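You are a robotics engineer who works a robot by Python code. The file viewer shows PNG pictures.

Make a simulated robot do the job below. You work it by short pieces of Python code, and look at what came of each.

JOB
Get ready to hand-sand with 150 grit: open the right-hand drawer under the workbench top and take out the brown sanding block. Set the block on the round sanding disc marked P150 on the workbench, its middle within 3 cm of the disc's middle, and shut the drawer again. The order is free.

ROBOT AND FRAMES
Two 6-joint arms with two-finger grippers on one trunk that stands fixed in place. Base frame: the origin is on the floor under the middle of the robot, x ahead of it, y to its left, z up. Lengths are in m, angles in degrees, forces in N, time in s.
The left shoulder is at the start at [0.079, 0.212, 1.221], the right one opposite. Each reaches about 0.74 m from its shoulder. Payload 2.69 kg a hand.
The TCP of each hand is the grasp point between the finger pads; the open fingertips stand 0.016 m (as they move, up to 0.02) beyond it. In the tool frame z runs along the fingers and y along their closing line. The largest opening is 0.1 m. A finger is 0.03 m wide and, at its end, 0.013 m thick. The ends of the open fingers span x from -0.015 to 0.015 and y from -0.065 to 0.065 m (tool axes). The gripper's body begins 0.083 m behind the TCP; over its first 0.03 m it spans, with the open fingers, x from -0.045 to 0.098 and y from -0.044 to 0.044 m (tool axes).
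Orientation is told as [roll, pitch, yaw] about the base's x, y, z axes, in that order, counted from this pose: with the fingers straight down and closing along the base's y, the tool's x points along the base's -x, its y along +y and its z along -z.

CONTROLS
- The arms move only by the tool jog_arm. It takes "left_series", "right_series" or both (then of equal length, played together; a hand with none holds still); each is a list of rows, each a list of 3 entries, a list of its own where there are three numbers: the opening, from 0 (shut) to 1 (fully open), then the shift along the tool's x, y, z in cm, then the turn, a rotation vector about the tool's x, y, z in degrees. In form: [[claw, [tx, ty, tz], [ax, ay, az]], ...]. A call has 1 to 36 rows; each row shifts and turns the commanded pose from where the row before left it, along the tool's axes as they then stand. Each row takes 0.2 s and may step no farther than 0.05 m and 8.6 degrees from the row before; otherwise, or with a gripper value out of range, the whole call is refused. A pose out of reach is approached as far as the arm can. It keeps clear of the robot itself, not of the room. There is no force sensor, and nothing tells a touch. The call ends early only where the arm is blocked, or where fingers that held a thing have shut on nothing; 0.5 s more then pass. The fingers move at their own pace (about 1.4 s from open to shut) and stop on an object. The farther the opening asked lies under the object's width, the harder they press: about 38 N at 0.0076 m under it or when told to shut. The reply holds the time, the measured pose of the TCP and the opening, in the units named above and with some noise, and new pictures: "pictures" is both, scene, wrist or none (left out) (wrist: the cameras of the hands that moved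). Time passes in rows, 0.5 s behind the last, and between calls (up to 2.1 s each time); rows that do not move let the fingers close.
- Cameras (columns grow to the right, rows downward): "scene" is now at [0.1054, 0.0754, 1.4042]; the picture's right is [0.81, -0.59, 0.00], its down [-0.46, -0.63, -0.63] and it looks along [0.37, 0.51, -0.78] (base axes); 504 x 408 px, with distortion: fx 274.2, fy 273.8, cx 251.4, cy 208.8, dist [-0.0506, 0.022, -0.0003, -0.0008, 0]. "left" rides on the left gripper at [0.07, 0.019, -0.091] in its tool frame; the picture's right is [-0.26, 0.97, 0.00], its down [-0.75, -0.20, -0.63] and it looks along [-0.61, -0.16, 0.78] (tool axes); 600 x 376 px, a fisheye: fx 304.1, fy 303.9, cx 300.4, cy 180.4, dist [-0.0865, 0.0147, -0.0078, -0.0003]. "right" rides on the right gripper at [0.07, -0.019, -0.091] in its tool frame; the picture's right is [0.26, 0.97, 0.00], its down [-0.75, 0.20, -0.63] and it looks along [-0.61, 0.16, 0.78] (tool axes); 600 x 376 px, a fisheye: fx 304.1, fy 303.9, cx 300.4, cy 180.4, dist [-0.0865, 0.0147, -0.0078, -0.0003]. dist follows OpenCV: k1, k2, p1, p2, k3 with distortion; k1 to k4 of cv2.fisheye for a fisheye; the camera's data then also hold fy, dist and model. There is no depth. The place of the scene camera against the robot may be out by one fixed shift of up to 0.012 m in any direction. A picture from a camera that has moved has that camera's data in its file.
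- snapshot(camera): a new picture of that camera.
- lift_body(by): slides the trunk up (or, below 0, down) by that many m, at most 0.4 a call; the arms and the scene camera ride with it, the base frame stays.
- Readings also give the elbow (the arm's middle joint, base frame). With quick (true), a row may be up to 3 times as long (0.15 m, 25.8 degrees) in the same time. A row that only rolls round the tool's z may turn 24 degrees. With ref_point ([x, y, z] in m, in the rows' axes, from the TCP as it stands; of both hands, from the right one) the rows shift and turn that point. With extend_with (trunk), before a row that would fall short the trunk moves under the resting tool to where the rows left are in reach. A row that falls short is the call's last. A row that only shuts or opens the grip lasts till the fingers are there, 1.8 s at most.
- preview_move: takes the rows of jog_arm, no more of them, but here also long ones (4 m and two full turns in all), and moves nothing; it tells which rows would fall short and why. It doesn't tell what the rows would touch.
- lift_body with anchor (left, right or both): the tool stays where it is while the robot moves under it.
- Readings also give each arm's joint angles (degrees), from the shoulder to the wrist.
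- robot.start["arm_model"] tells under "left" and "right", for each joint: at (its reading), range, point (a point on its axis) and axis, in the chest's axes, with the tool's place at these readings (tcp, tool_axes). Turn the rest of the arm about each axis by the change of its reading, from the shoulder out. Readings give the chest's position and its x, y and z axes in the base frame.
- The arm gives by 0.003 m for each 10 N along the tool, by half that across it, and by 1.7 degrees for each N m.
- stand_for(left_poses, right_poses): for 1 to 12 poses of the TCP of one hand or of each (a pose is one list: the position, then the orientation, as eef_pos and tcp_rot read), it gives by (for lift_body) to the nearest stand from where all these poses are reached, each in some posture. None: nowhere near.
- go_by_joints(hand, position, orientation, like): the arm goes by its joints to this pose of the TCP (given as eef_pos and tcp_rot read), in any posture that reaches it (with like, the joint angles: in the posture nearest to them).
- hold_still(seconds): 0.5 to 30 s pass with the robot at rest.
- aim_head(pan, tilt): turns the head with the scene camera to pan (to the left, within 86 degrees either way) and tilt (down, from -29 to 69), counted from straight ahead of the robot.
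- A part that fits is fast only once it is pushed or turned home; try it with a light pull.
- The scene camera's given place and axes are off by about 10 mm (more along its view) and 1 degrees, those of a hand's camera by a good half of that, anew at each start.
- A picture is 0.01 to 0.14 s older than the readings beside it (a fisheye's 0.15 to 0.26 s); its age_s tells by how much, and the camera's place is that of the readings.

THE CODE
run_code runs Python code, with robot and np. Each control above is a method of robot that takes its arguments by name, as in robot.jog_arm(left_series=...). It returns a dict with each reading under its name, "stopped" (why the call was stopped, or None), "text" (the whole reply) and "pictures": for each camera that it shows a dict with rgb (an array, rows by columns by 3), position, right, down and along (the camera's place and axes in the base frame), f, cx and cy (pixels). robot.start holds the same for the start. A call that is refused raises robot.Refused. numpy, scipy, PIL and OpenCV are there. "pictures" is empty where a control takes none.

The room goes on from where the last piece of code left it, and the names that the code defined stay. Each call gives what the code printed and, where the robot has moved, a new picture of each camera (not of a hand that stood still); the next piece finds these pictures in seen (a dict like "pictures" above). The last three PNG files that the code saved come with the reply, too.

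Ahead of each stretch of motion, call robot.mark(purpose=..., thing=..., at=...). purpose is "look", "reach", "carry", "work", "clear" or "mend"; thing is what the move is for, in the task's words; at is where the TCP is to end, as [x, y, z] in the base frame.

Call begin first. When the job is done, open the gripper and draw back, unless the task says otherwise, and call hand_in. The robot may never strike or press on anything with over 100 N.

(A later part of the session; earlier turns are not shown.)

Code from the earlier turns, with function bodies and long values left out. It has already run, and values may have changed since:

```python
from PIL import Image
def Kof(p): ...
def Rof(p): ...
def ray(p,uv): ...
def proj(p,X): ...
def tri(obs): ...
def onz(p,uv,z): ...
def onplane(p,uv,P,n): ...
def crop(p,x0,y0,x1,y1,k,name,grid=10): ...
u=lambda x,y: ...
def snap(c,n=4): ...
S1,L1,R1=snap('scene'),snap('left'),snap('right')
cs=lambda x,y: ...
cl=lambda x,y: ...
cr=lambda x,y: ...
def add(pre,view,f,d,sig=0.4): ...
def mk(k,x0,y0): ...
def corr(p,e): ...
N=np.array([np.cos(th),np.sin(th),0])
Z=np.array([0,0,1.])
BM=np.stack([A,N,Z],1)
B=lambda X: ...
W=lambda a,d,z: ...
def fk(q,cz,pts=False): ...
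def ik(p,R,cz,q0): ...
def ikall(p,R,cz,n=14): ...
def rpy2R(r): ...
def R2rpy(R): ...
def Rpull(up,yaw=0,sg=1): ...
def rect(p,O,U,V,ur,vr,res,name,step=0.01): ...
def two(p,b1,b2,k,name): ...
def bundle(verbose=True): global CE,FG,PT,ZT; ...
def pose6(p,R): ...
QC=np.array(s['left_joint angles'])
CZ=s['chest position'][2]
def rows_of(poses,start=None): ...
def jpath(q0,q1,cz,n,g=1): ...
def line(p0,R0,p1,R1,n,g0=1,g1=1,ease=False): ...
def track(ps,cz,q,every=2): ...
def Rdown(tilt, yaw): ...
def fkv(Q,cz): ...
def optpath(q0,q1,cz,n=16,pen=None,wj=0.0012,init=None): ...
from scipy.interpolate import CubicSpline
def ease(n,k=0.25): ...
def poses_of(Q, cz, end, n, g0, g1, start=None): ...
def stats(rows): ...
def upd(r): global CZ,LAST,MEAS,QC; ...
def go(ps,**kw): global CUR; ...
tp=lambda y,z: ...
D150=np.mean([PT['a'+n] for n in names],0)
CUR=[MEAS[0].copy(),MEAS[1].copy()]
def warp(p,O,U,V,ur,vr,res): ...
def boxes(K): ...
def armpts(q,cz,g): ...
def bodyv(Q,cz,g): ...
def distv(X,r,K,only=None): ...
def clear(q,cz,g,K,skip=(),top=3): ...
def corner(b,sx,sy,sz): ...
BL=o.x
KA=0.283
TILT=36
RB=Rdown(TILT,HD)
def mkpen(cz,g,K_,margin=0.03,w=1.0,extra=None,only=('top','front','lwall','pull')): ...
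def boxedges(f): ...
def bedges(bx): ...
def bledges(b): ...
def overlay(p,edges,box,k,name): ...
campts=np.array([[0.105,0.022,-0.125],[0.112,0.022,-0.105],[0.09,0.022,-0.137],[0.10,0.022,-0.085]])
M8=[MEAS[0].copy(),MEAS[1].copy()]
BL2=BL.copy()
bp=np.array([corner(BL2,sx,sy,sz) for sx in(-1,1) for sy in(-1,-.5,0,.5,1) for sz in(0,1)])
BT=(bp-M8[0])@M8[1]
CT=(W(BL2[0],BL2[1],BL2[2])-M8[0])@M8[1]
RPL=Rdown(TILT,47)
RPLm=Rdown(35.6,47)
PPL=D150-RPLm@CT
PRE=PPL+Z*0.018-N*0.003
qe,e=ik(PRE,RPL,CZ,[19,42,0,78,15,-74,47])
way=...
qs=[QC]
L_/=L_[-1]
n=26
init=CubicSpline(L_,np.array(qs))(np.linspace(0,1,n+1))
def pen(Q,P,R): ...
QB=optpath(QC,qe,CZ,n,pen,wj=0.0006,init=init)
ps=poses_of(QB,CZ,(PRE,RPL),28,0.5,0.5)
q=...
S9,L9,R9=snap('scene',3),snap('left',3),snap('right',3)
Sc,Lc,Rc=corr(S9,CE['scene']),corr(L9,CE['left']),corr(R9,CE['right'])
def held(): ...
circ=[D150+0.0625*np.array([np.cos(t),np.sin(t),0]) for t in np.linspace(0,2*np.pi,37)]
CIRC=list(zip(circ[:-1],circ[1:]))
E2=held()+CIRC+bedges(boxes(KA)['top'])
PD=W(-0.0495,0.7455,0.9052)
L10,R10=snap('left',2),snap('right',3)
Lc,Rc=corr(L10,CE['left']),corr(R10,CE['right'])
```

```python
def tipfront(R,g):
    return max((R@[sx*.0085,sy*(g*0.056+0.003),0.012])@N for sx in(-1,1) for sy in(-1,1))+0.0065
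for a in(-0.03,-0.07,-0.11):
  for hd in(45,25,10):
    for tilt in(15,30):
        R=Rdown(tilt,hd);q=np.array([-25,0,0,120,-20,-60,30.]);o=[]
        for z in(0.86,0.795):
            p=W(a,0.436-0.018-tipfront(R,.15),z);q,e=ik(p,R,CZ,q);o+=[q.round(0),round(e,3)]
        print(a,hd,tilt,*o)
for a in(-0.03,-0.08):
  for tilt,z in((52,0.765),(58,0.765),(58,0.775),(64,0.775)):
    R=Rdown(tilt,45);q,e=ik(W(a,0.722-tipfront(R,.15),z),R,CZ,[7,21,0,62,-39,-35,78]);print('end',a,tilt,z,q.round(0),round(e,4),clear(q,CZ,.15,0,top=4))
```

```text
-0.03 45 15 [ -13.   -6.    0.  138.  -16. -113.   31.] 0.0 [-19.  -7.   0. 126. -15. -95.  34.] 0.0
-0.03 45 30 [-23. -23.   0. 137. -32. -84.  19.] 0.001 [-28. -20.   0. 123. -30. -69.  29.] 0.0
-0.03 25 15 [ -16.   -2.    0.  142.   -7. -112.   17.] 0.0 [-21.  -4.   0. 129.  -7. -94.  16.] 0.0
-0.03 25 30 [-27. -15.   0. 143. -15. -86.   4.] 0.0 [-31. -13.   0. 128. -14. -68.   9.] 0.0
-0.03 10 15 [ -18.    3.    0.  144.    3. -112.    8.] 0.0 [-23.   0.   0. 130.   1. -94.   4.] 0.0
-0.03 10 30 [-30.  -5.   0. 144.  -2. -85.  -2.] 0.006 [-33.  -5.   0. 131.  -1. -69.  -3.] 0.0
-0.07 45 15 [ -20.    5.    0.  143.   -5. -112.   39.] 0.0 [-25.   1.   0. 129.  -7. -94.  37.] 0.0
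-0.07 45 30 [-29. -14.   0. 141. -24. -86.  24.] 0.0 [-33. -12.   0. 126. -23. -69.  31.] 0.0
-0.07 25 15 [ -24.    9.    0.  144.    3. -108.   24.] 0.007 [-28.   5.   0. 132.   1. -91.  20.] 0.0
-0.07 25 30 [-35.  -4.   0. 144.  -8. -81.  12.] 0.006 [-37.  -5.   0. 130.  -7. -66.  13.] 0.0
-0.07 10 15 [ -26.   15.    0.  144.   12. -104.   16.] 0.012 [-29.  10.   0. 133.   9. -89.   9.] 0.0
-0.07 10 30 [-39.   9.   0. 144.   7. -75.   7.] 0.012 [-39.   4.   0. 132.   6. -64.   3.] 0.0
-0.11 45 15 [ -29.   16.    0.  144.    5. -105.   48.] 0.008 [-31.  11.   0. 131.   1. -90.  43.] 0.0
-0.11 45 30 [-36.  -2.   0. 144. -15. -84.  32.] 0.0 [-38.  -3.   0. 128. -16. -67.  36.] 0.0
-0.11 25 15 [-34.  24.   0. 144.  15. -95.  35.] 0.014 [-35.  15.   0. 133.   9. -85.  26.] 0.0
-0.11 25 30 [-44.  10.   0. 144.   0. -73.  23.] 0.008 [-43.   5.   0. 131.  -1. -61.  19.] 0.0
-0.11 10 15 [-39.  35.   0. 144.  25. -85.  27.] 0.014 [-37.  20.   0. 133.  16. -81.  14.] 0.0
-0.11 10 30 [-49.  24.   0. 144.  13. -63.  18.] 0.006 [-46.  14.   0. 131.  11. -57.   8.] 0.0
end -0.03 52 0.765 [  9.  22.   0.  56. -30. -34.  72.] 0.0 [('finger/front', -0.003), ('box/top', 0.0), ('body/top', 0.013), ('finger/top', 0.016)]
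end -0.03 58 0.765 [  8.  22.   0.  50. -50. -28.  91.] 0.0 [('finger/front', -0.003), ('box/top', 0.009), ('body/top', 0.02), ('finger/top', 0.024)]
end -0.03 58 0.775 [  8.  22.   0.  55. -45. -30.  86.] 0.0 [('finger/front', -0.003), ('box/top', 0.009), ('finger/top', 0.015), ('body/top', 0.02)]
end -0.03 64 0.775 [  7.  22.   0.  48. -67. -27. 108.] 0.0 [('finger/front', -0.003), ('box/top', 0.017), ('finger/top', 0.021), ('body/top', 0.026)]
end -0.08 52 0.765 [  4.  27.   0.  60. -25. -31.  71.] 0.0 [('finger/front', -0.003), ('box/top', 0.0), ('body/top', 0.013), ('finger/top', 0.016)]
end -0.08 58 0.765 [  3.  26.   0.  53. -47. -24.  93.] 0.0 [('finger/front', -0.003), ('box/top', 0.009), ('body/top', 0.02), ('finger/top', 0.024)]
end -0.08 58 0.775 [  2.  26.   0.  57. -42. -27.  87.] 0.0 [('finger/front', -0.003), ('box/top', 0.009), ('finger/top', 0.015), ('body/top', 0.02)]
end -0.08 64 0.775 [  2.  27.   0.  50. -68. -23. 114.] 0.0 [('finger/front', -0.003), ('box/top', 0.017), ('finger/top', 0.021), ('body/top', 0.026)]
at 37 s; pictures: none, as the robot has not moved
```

```python
G=0.16;AP=-0.075;ZC=0.776
def pushpose(face,tilt):
    R=Rdown(tilt,45);c=R@[-0.0085,0,0.012]
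    return W(AP,face-0.0065,ZC)-c,R
P0,R0_=pushpose(0.436-0.016,17);P0=P0+Z*0.006
q0,e=ik(P0,R0_,CZ,[-25,1,0,129,-7,-94,37]);print(B(P0),q0.round(0),e)
PU=PD+Z*0.028-N*0.022;qu,e=ik(PU,RPL,CZ,QC)
way=[(PU,RPL),(W(-0.055,0.64,0.94),Rdown(33,46)),(W(-0.065,0.52,0.90),Rdown(26,45)),(W(-0.07,0.42,0.865),Rdown(20,45)),(W(-0.073,0.395,0.83),Rdown(18,45)),(P0,R0_)]
qs=[qu]
for p,R in way[1:]: qs.append(ik(p,R,CZ,qs[-1])[0])
L_=np.r_[0,np.cumsum([np.linalg.norm(way[i+1][0]-way[i][0]) for i in range(5)])];L_/=L_[-1]
n=24;init=CubicSpline(L_,np.array(qs))(np.linspace(0,1,n+1))
def pen(Q,P,R):
    X,r,nm=bodyv(Q,CZ,0.3);D,bn=distv(X,r,KA,('top','front'));i=np.arange(len(Q))
    m=np.full((len(Q),1,2),0.036);m[:,0,1]=np.minimum(0.028,0.016+0.003*i[::-1]);v=np.maximum(m-D,0)
    return np.r_[(1.5*(v**4).sum(1)**0.25).ravel(),0.004*np.maximum(0-Q[:,1],0)]
QD=optpath(qu,q0,CZ,n,pen,wj=0.0006,init=init)
ps=poses_of(QD,CZ,(P0,R0_),18,0.85,0.85,start=[PU,RPL])
# keep the pace up out of the lift-off; the fingers close on the way once clear of the block
sp_ts=np.cumsum(np.r_[np.ones(11),0.85,0.7,0.6,0.5,0.4,0.3]);sp_ts/=sp_ts[-1]
_e=ease;ease=lambda n,k=0:sp_ts;ps=poses_of(QD,CZ,(P0,R0_),17,0.85,0.85,start=[PU,RPL]);ease=_e
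ps=[(p,R,float(np.interp(i,[1,10],[0.85,G]))) for i,(p,R,g) in enumerate(ps)]
psA=[(PD+Z*0.01-N*0.006,RPL,0.85),(PU,RPL,0.85)]+ps
psB=[]
for f in np.r_[0.428,0.436,0.436+(0.7232-0.436)*ease(22,0.3)]:
    t=np.clip((f-0.436)/(0.705-0.436),0,1);psB.append((*pushpose(f,17+49*t),G))
q=QC
for p,R,g in psA:
    q,e=ik(p,R,CZ,q);print(B(p).round(3),R2rpy(R).round(0),round(g,2),q.round(0),clear(q,CZ,g,KA,top=2))
for p,R,g in psB[1::2]:
    q,e=ik(p,R,CZ,q);k=np.clip(0.719-(p@N+tipfront(R,G)),0,KA);print(B(p).round(3),R2rpy(R).round(0),q.round(0),clear(q,CZ,g,k,top=4))
stats(rows_of(psA));stats(rows_of(psB,[P0,R0_]))
print(robot.preview_move(left_series=rows_of(psA+psB[1::2]))['text'])
```

```text
[-0.075   0.4019  0.791 ] [-26.   1.   0. 128.  -8. -90.  37.] 3.32951150092424e-11
[-0.049  0.74   0.915] [  0. -36.  47.] 0.85 [ 17.  43.   0.  84.  16. -77.  48.] [('finger/top', 0.013), ('cam/top', 0.066)]
[-0.049  0.724  0.933] [  0. -36.  47.] 0.85 [ 14.  45.   0.  92.  18. -82.  51.] [('finger/top', 0.031), ('cam/top', 0.09)]
[-0.05   0.695  0.938] [  1. -35.  47.] 0.85 [ 10.  45.   0. 101.  17. -88.  54.] [('finger/top', 0.034), ('cam/top', 0.113)]
[-0.051  0.667  0.938] [  2. -35.  46.] 0.85 [  7.  44.   0. 108.  16. -93.  56.] [('finger/top', 0.034), ('body/top', 0.126)]
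[-0.052  0.638  0.934] [  2. -34.  46.] 0.77 [  4.  42.   0. 115.  14. -97.  57.] [('finger/top', 0.037), ('upper/front', 0.133)]
[-0.053  0.61   0.928] [  3. -33.  45.] 0.7 [   1.   39.    0.  120.   11. -101.   57.] [('finger/top', 0.048), ('cam/front', 0.128)]
[-0.054  0.582  0.921] [  4. -32.  45.] 0.62 [  -1.   35.    0.  125.    8. -104.   56.] [('finger/top', 0.066), ('cam/front', 0.12)]
[-0.056  0.554  0.914] [  4. -30.  45.] 0.54 [  -4.   30.    0.  129.    4. -107.   54.] [('finger/top', 0.09), ('finger/front', 0.115)]
[-0.058  0.527  0.906] [  4. -29.  45.] 0.47 [  -6.   25.    0.  132.    0. -109.   51.] [('finger/front', 0.089), ('cam/front', 0.115)]
[-0.06   0.499  0.899] [  4. -27.  45.] 0.39 [  -9.   19.    0.  135.   -4. -111.   47.] [('finger/front', 0.064), ('cam/front', 0.12)]
[-0.062  0.472  0.891] [  4. -25.  45.] 0.31 [ -11.   13.    0.  138.   -8. -112.   43.] [('finger/front', 0.044), ('finger/pull', 0.109)]
[-0.064  0.446  0.882] [  3. -23.  45.] 0.24 [ -14.    7.    0.  140.  -11. -112.   39.] [('finger/front', 0.033), ('finger/pull', 0.102)]
[-0.066  0.422  0.872] [  3. -20.  45.] 0.16 [ -16.    3.    0.  141.  -13. -111.   36.] [('finger/front', 0.028), ('finger/pull', 0.1)]
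[-0.069  0.406  0.859] [  2. -18.  45.] 0.16 [ -20.    0.    0.  141.  -13. -109.   34.] [('finger/front', 0.022), ('finger/pull', 0.095)]
[-0.071  0.399  0.844] [  1. -17.  45.] 0.16 [ -22.   -0.    0.  139.  -11. -105.   35.] [('finger/front', 0.02), ('finger/pull', 0.091)]
[-0.073  0.397  0.827] [  1. -17.  45.] 0.16 [ -24.   -0.    0.  136.  -10. -100.   35.] [('finger/front', 0.021), ('finger/pull', 0.087)]
[-0.074  0.399  0.813] [  0. -17.  45.] 0.16 [-25.   0.   0. 133.  -9. -96.  36.] [('finger/front', 0.02), ('finger/floor', 0.079)]
[-0.074  0.4    0.8  ] [  0. -17.  45.] 0.16 [-26.   0.   0. 131.  -8. -93.  37.] [('finger/front', 0.018), ('finger/floor', 0.067)]
[-0.075  0.402  0.791] [  0. -17.  45.] 0.16 [-26.   1.   0. 128.  -8. -90.  37.] [('finger/front', 0.016), ('finger/floor', 0.058)]
[-0.075  0.418  0.785] [ -0. -17.  45.] [-24.   5.   0. 126.  -5. -89.  40.] [('finger/front', 0.0), ('finger/floor', 0.048), ('body/front', 0.048), ('box/front', 0.05)]
[-0.075  0.428  0.785] [  0. -19.  45.] [-24.   5.   0. 124.  -6. -87.  41.] [('finger/front', 0.0), ('finger/floor', 0.048), ('body/front', 0.049), ('box/front', 0.05)]
[-0.075  0.447  0.784] [ -0. -22.  45.] [-23.   7.   0. 122.  -7. -83.  42.] [('finger/front', 0.0), ('finger/floor', 0.047), ('box/front', 0.051), ('body/front', 0.051)]
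[-0.075  0.477  0.783] [  0. -28.  45.] [-22.   9.   0. 117.  -9. -76.  45.] [('finger/front', 0.0), ('finger/floor', 0.045), ('box/front', 0.053), ('body/front', 0.055)]
[-0.075  0.509  0.781] [ -0. -34.  45.] [-20.  12.   0. 111. -13. -68.  48.] [('finger/front', 0.0), ('finger/floor', 0.043), ('box/front', 0.057), ('body/front', 0.06)]
[-0.075  0.542  0.78 ] [  0. -40.  45.] [-18.  14.   0. 104. -17. -59.  53.] [('finger/front', 0.0), ('finger/floor', 0.041), ('box/front', 0.061), ('body/front', 0.065)]
[-0.075  0.575  0.778] [  0. -46.  45.] [-15.  16.   0.  96. -22. -51.  59.] [('finger/front', 0.0), ('finger/floor', 0.04), ('box/front', 0.065), ('body/front', 0.07)]
[-0.075  0.608  0.777] [  0. -52.  45.] [-12.  18.   0.  86. -31. -42.  69.] [('finger/front', 0.0), ('finger/floor', 0.038), ('finger/top', 0.061), ('box/front', 0.07)]
[-0.075  0.642  0.775] [  0. -58.  45.] [ -7.  21.   0.  73. -44. -33.  84.] [('finger/front', 0.0), ('finger/floor', 0.037), ('finger/top', 0.045), ('box/top', 0.069)]
[-0.075  0.672  0.774] [  0. -64.  45.] [ -3.  24.   0.  59. -64. -27. 107.] [('finger/front', 0.0), ('finger/top', 0.034), ('finger/floor', 0.035), ('box/top', 0.046)]
[-0.075  0.692  0.773] [ -0. -66.  45.] [  1.  26.   0.  50. -75. -24. 120.] [('finger/front', 0.0), ('finger/top', 0.028), ('box/top', 0.028), ('finger/floor', 0.035)]
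[-0.075  0.702  0.773] [ -0. -66.  45.] [  3.  27.   0.  47. -78. -23. 123.] [('finger/front', -0.004), ('box/top', 0.018), ('finger/top', 0.024), ('body/top', 0.027)]
rows 19 max step 2.9 max turn 2.56 len 43.8 turn 21.9
rows 24 max step 1.67 max turn 3.03 len 30.3 turn 49.0
every row is in reach
at 37 s; pictures: scene
```

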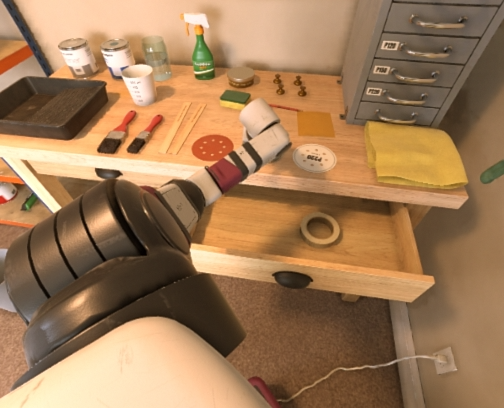

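```python
robot.mark(purpose='reach',thing='front of the right-hand drawer',at=P0.tolist())
r=go(psA)
S11,L11=snap('scene',3),snap('left',2);Sc,Lc=corr(S11,CE['scene']),corr(L11,CE['left'])
overlay(Sc,CIRC+bedges(boxes(KA)['front']),(150,100,480,310),5,'a.png');overlay(Lc,bedges(boxes(KA)['front']),(0,0,600,376),2,'b.png')
```

```text
stopped None t 41.3 tcp [-0.0763  0.4024  0.792 ] rot [0.0, -16.5, 45.0] gap 0.0159 q [-26.1   1.9   0.  129.   -6.8 -91.2  37.8] cz 1.2194
   err [-0.0013  0.0006  0.001 ] [-0.35  0.35 -0.  ]
at 41 s; pictures: scene, left, a.png, b.png
```

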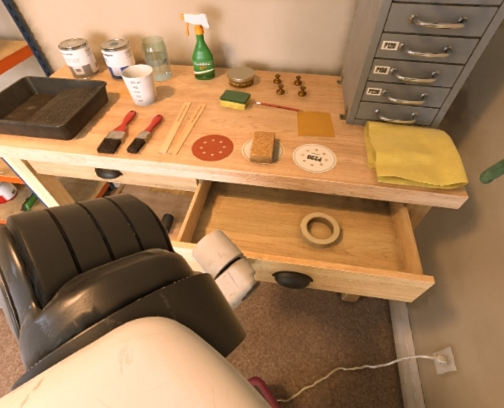

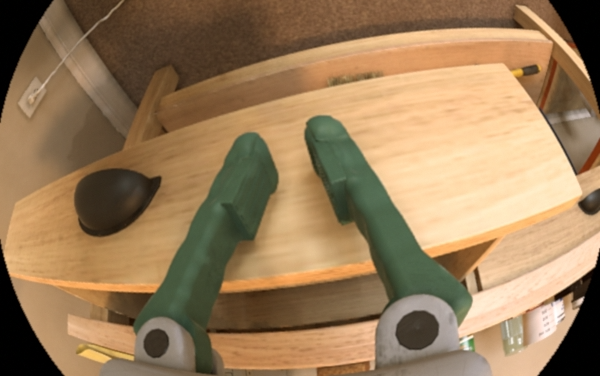

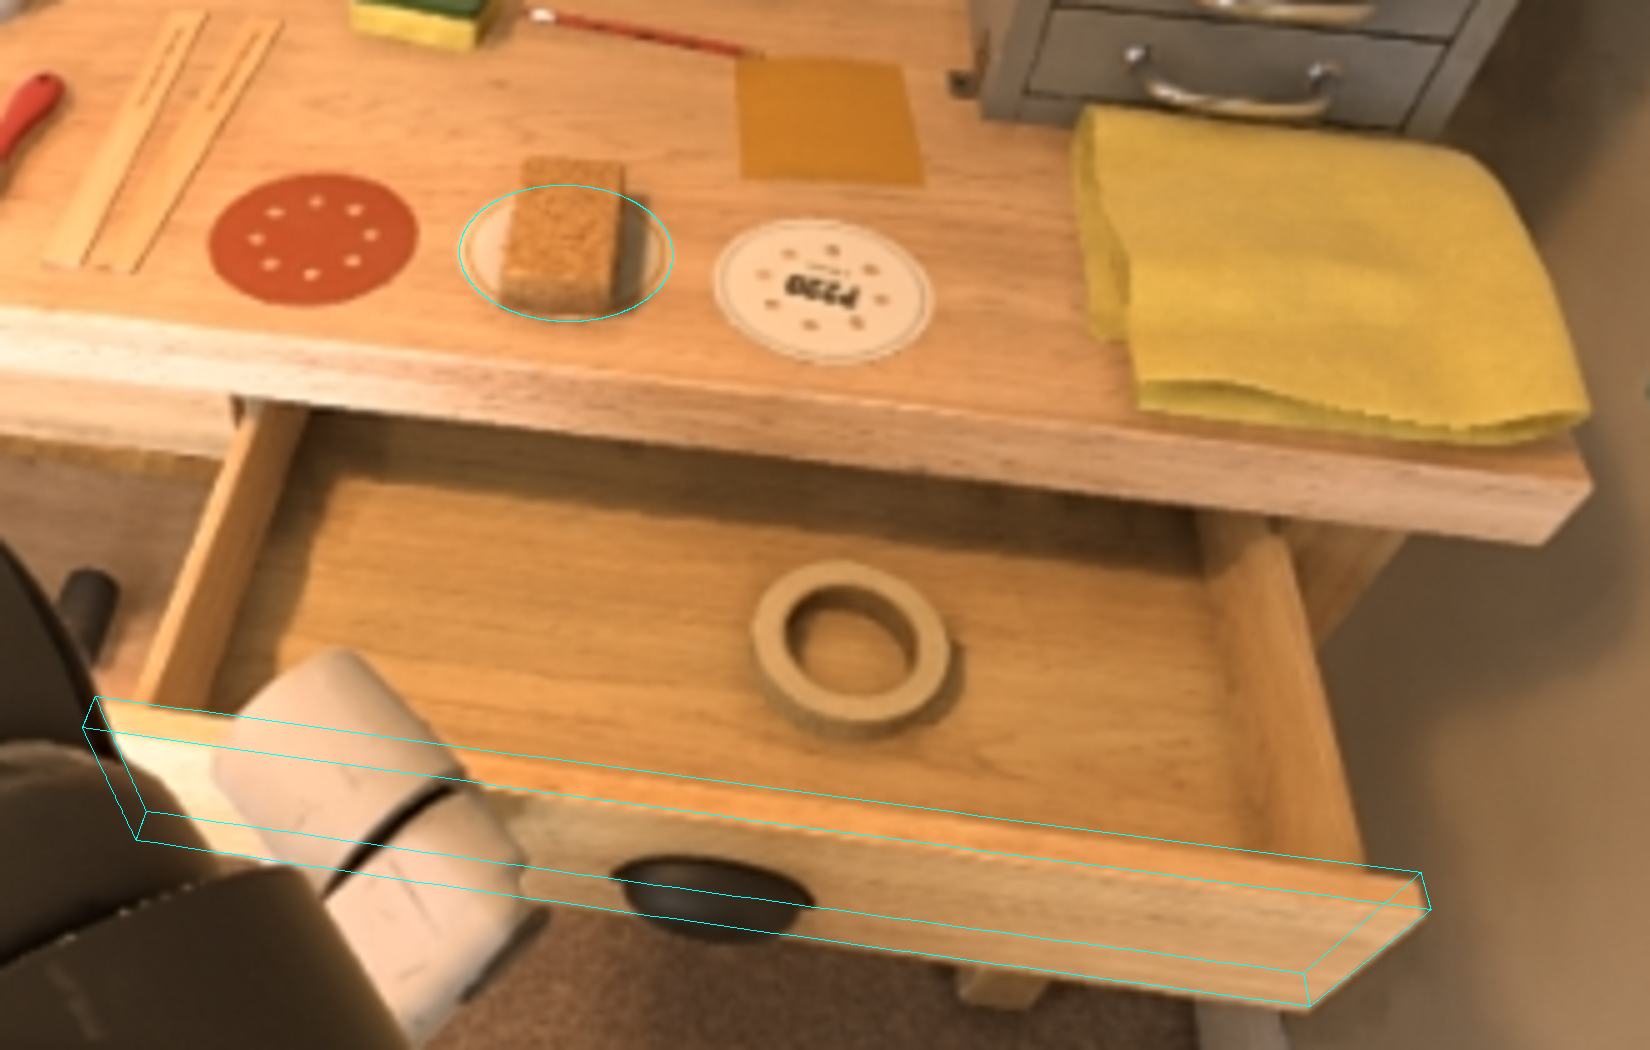

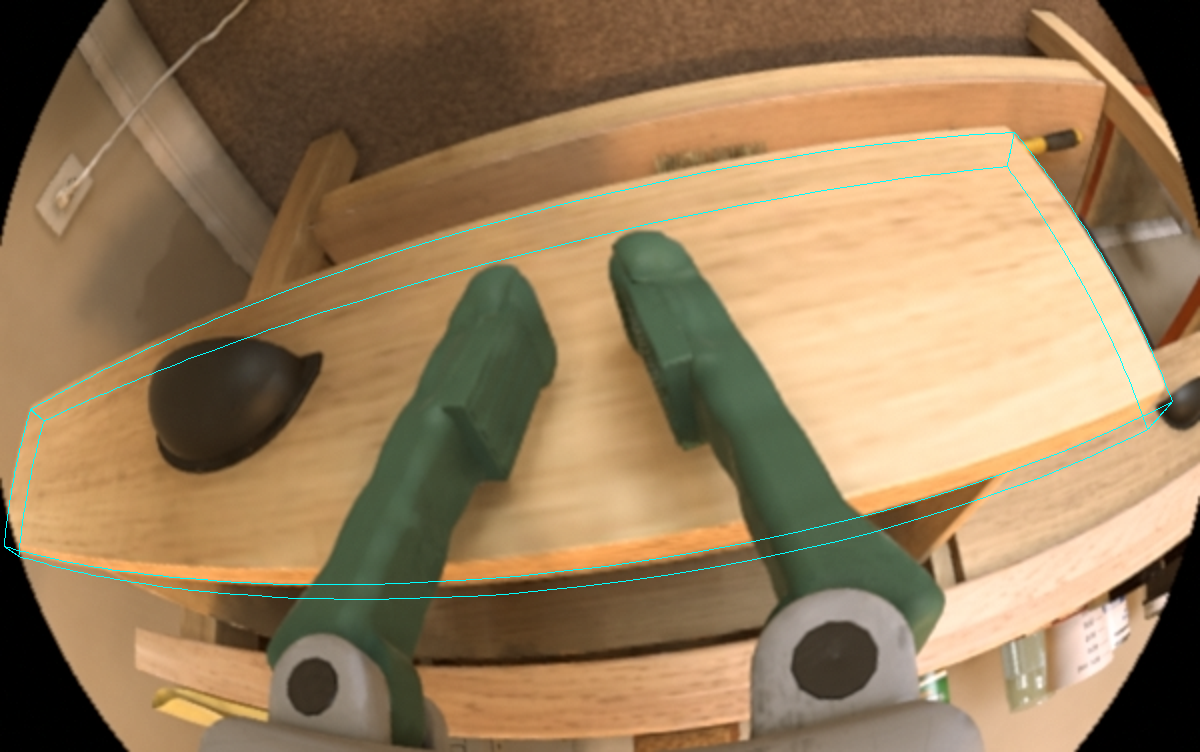

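```python
robot.mark(purpose='work',thing='right-hand drawer',at=psB[-1][0].tolist())
r=go(psB)
S12,L12,R12=snap('scene'),snap('left',2),snap('right')
def side(p,q,box,k,name):
    x0,y0,x1,y1=box;ims=[]
    for c in(p,q):
        crop(c,*box,k,name,5);ims.append(np.array(Image.open(name)))
    Image.fromarray(np.vstack(ims)).save(name)
side(S1,S12,(270,180,420,225),10,'a.png');side(R1,R12,(440,85,540,135),12,'b.png')
```

```text
stopped None t 46.4 tcp [-0.0762  0.6986  0.7735] rot [0.1, -65.8, 44.8] gap 0.0159 q [  2.5  27.2   0.   48.  -75.3 -23.1 120.7] cz 1.2186
   err [-0.0012 -0.0037  0.0004] [-0.11  0.17 -0.11]
at 46 s; pictures: scene, left, a.png, b.png
```

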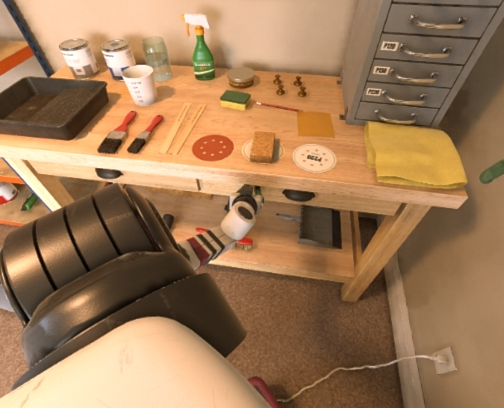

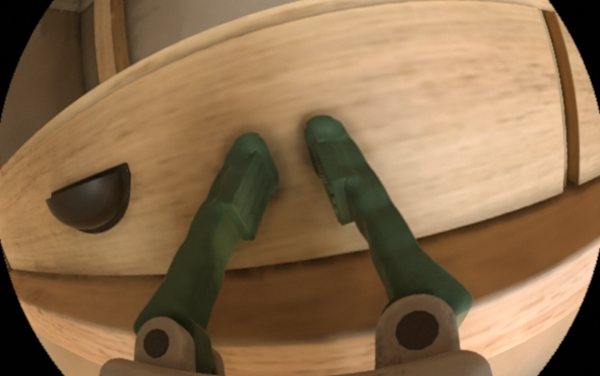

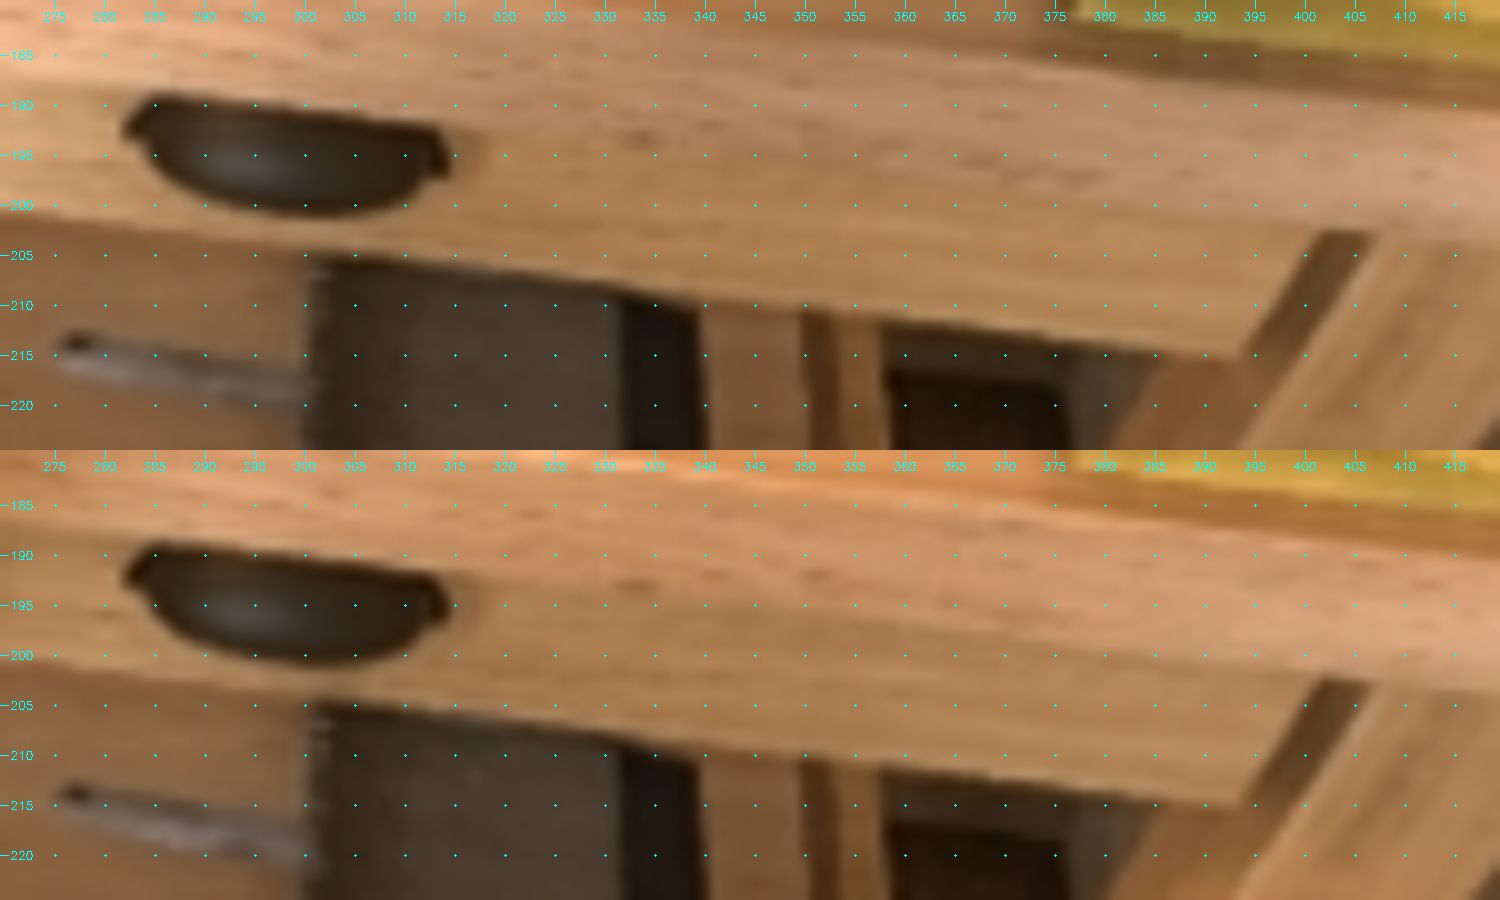

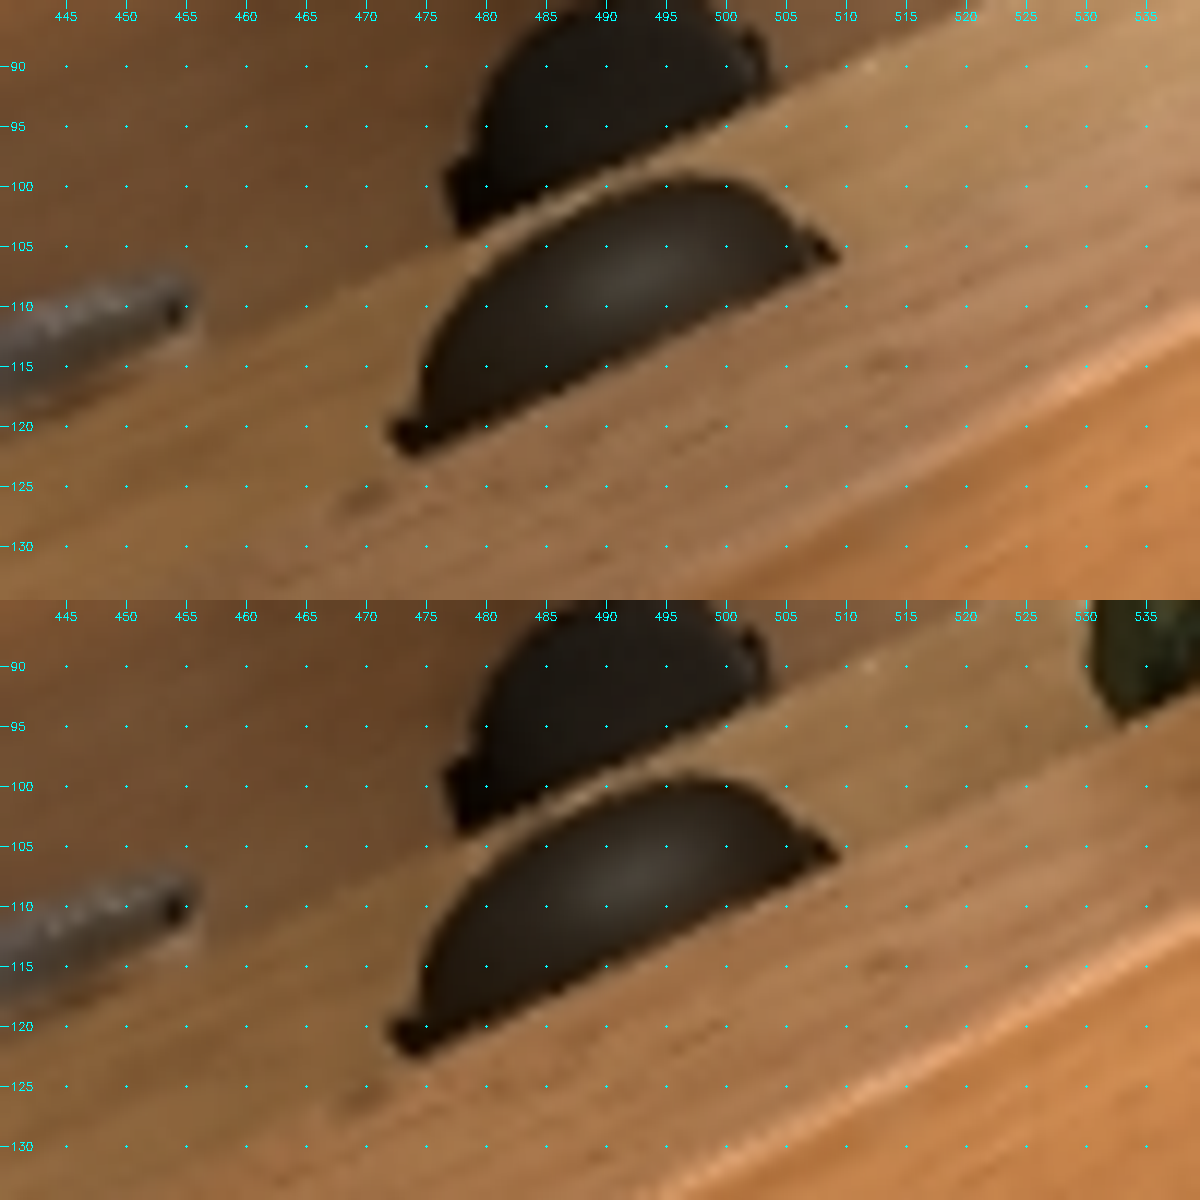

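```python
PF=W(-0.075,0.555,0.815)
ps=line(*CUR,PF,Rdown(60,45),9,G,1.0,True)
q=QC;qs=[]
for p,R,g in ps:
    q,e=ik(p,R,CZ,q);qs.append(q)
pv=robot.preview_move(left_series=rows_of(ps));print(pv['text'],clear(np.array(qs),CZ,np.array([p[2] for p in ps]),0))
if 'would fall short' not in pv['text']:
    robot.mark(purpose='clear',thing='right-hand drawer',at=PF.tolist())
    r=go(ps)
S13,R13=snap('scene'),snap('right')
side(S1,S13,(230,120,420,225),7,'a.png');side(R1,R13,(440,85,600,195),6,'b.png');crop(S13,235,122,295,170,16,'c.png',5)
```

```text
every row is in reach [('finger/front', 0.001), ('box/top', 0.023), ('finger/top', 0.024)]
stopped None t 48.5 tcp [-0.0772  0.5551  0.8181] rot [0.0, -59.5, 45.0] gap 0.0995 q [-21.8  11.5   0.   99.6 -44.4 -41.9  71.8] cz 1.2196
   err [-0.0022  0.0001  0.0031] [-0.35  0.35  0.  ]
at 49 s; pictures: scene, left, a.png, b.png, c.png
```

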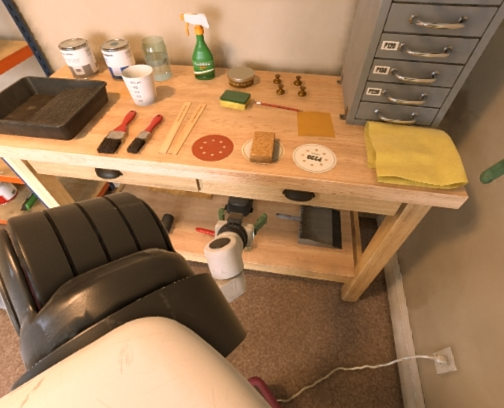

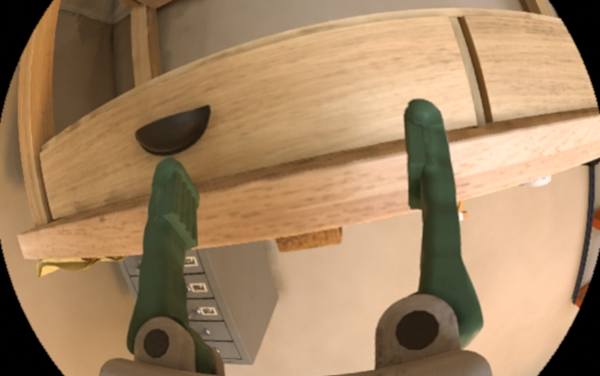

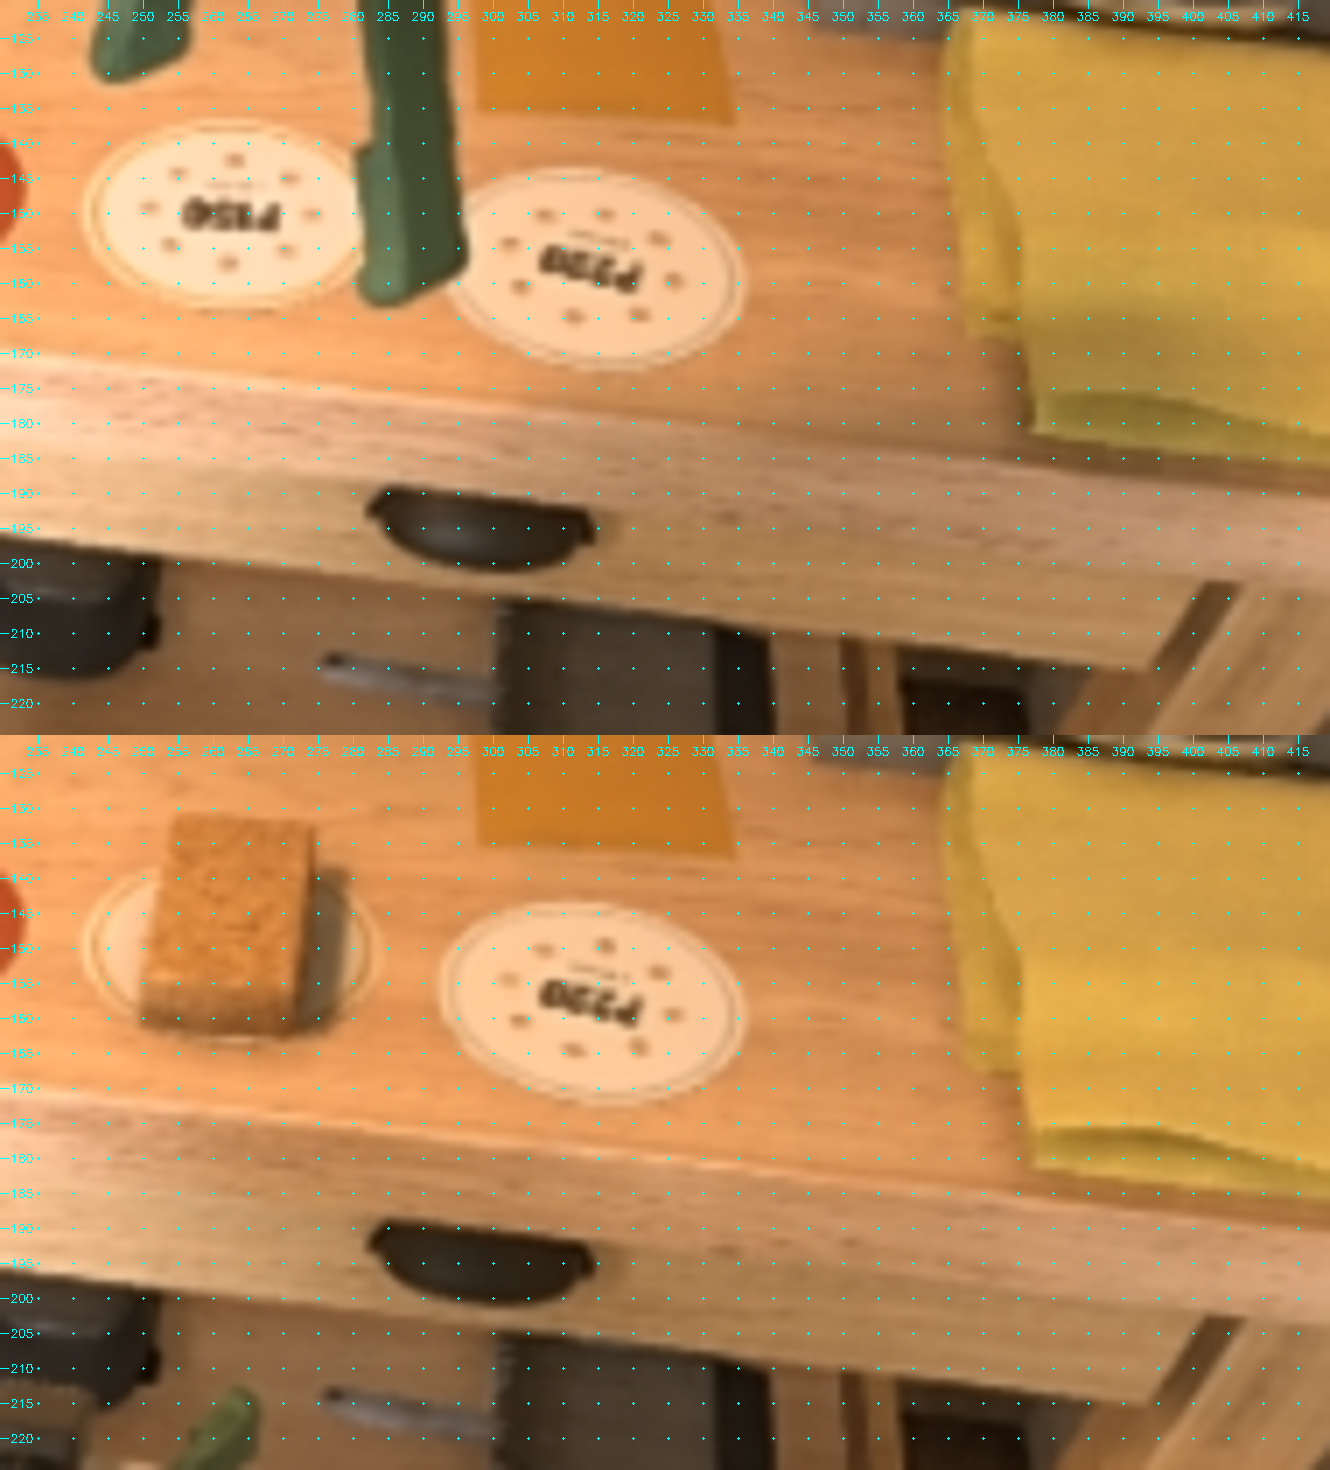

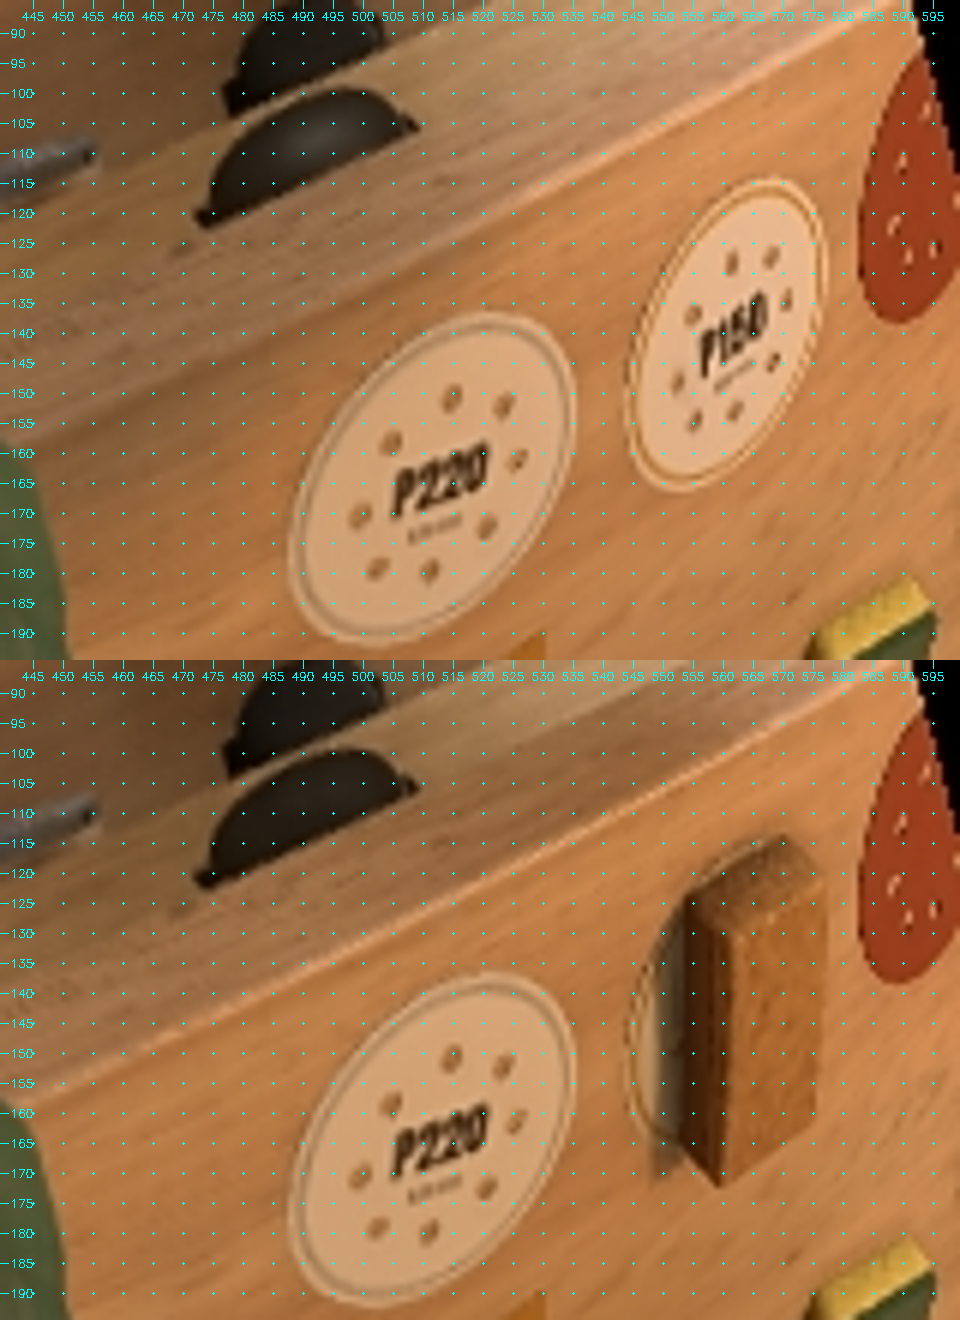

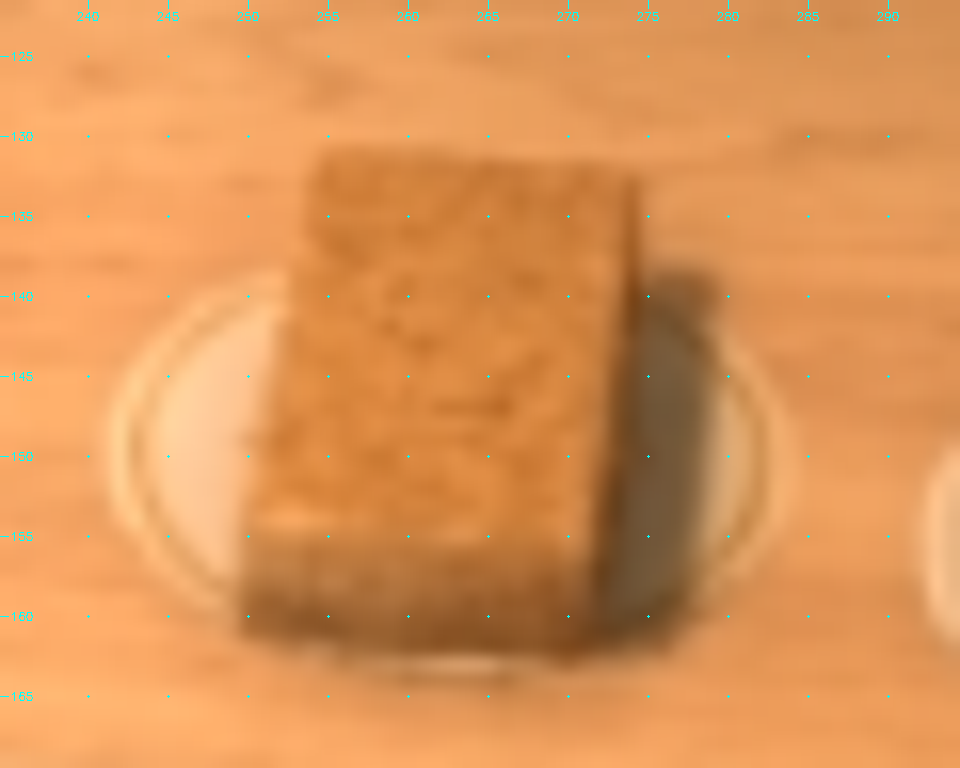

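```python
Sc=corr(S13,CE['scene']);f=mk(16,235,122)
c=np.mean([onz(Sc,f(*q),ZT+0.0253) for q in[(312,143),(637,165),(598,548),(240,525)]],0)
print('block middle',B(c),'disc',B(D150),'offset mm',1000*np.linalg.norm((c-D150)[:2]))
```

```text
block middle [-0.0492  0.7616  0.9063] disc [-0.0481  0.7618  0.8812] offset mm 1.1415333873642566
at 49 s; pictures: none, as the robot has not moved
```

Request:
hand_in()

```text
Handed in.
```

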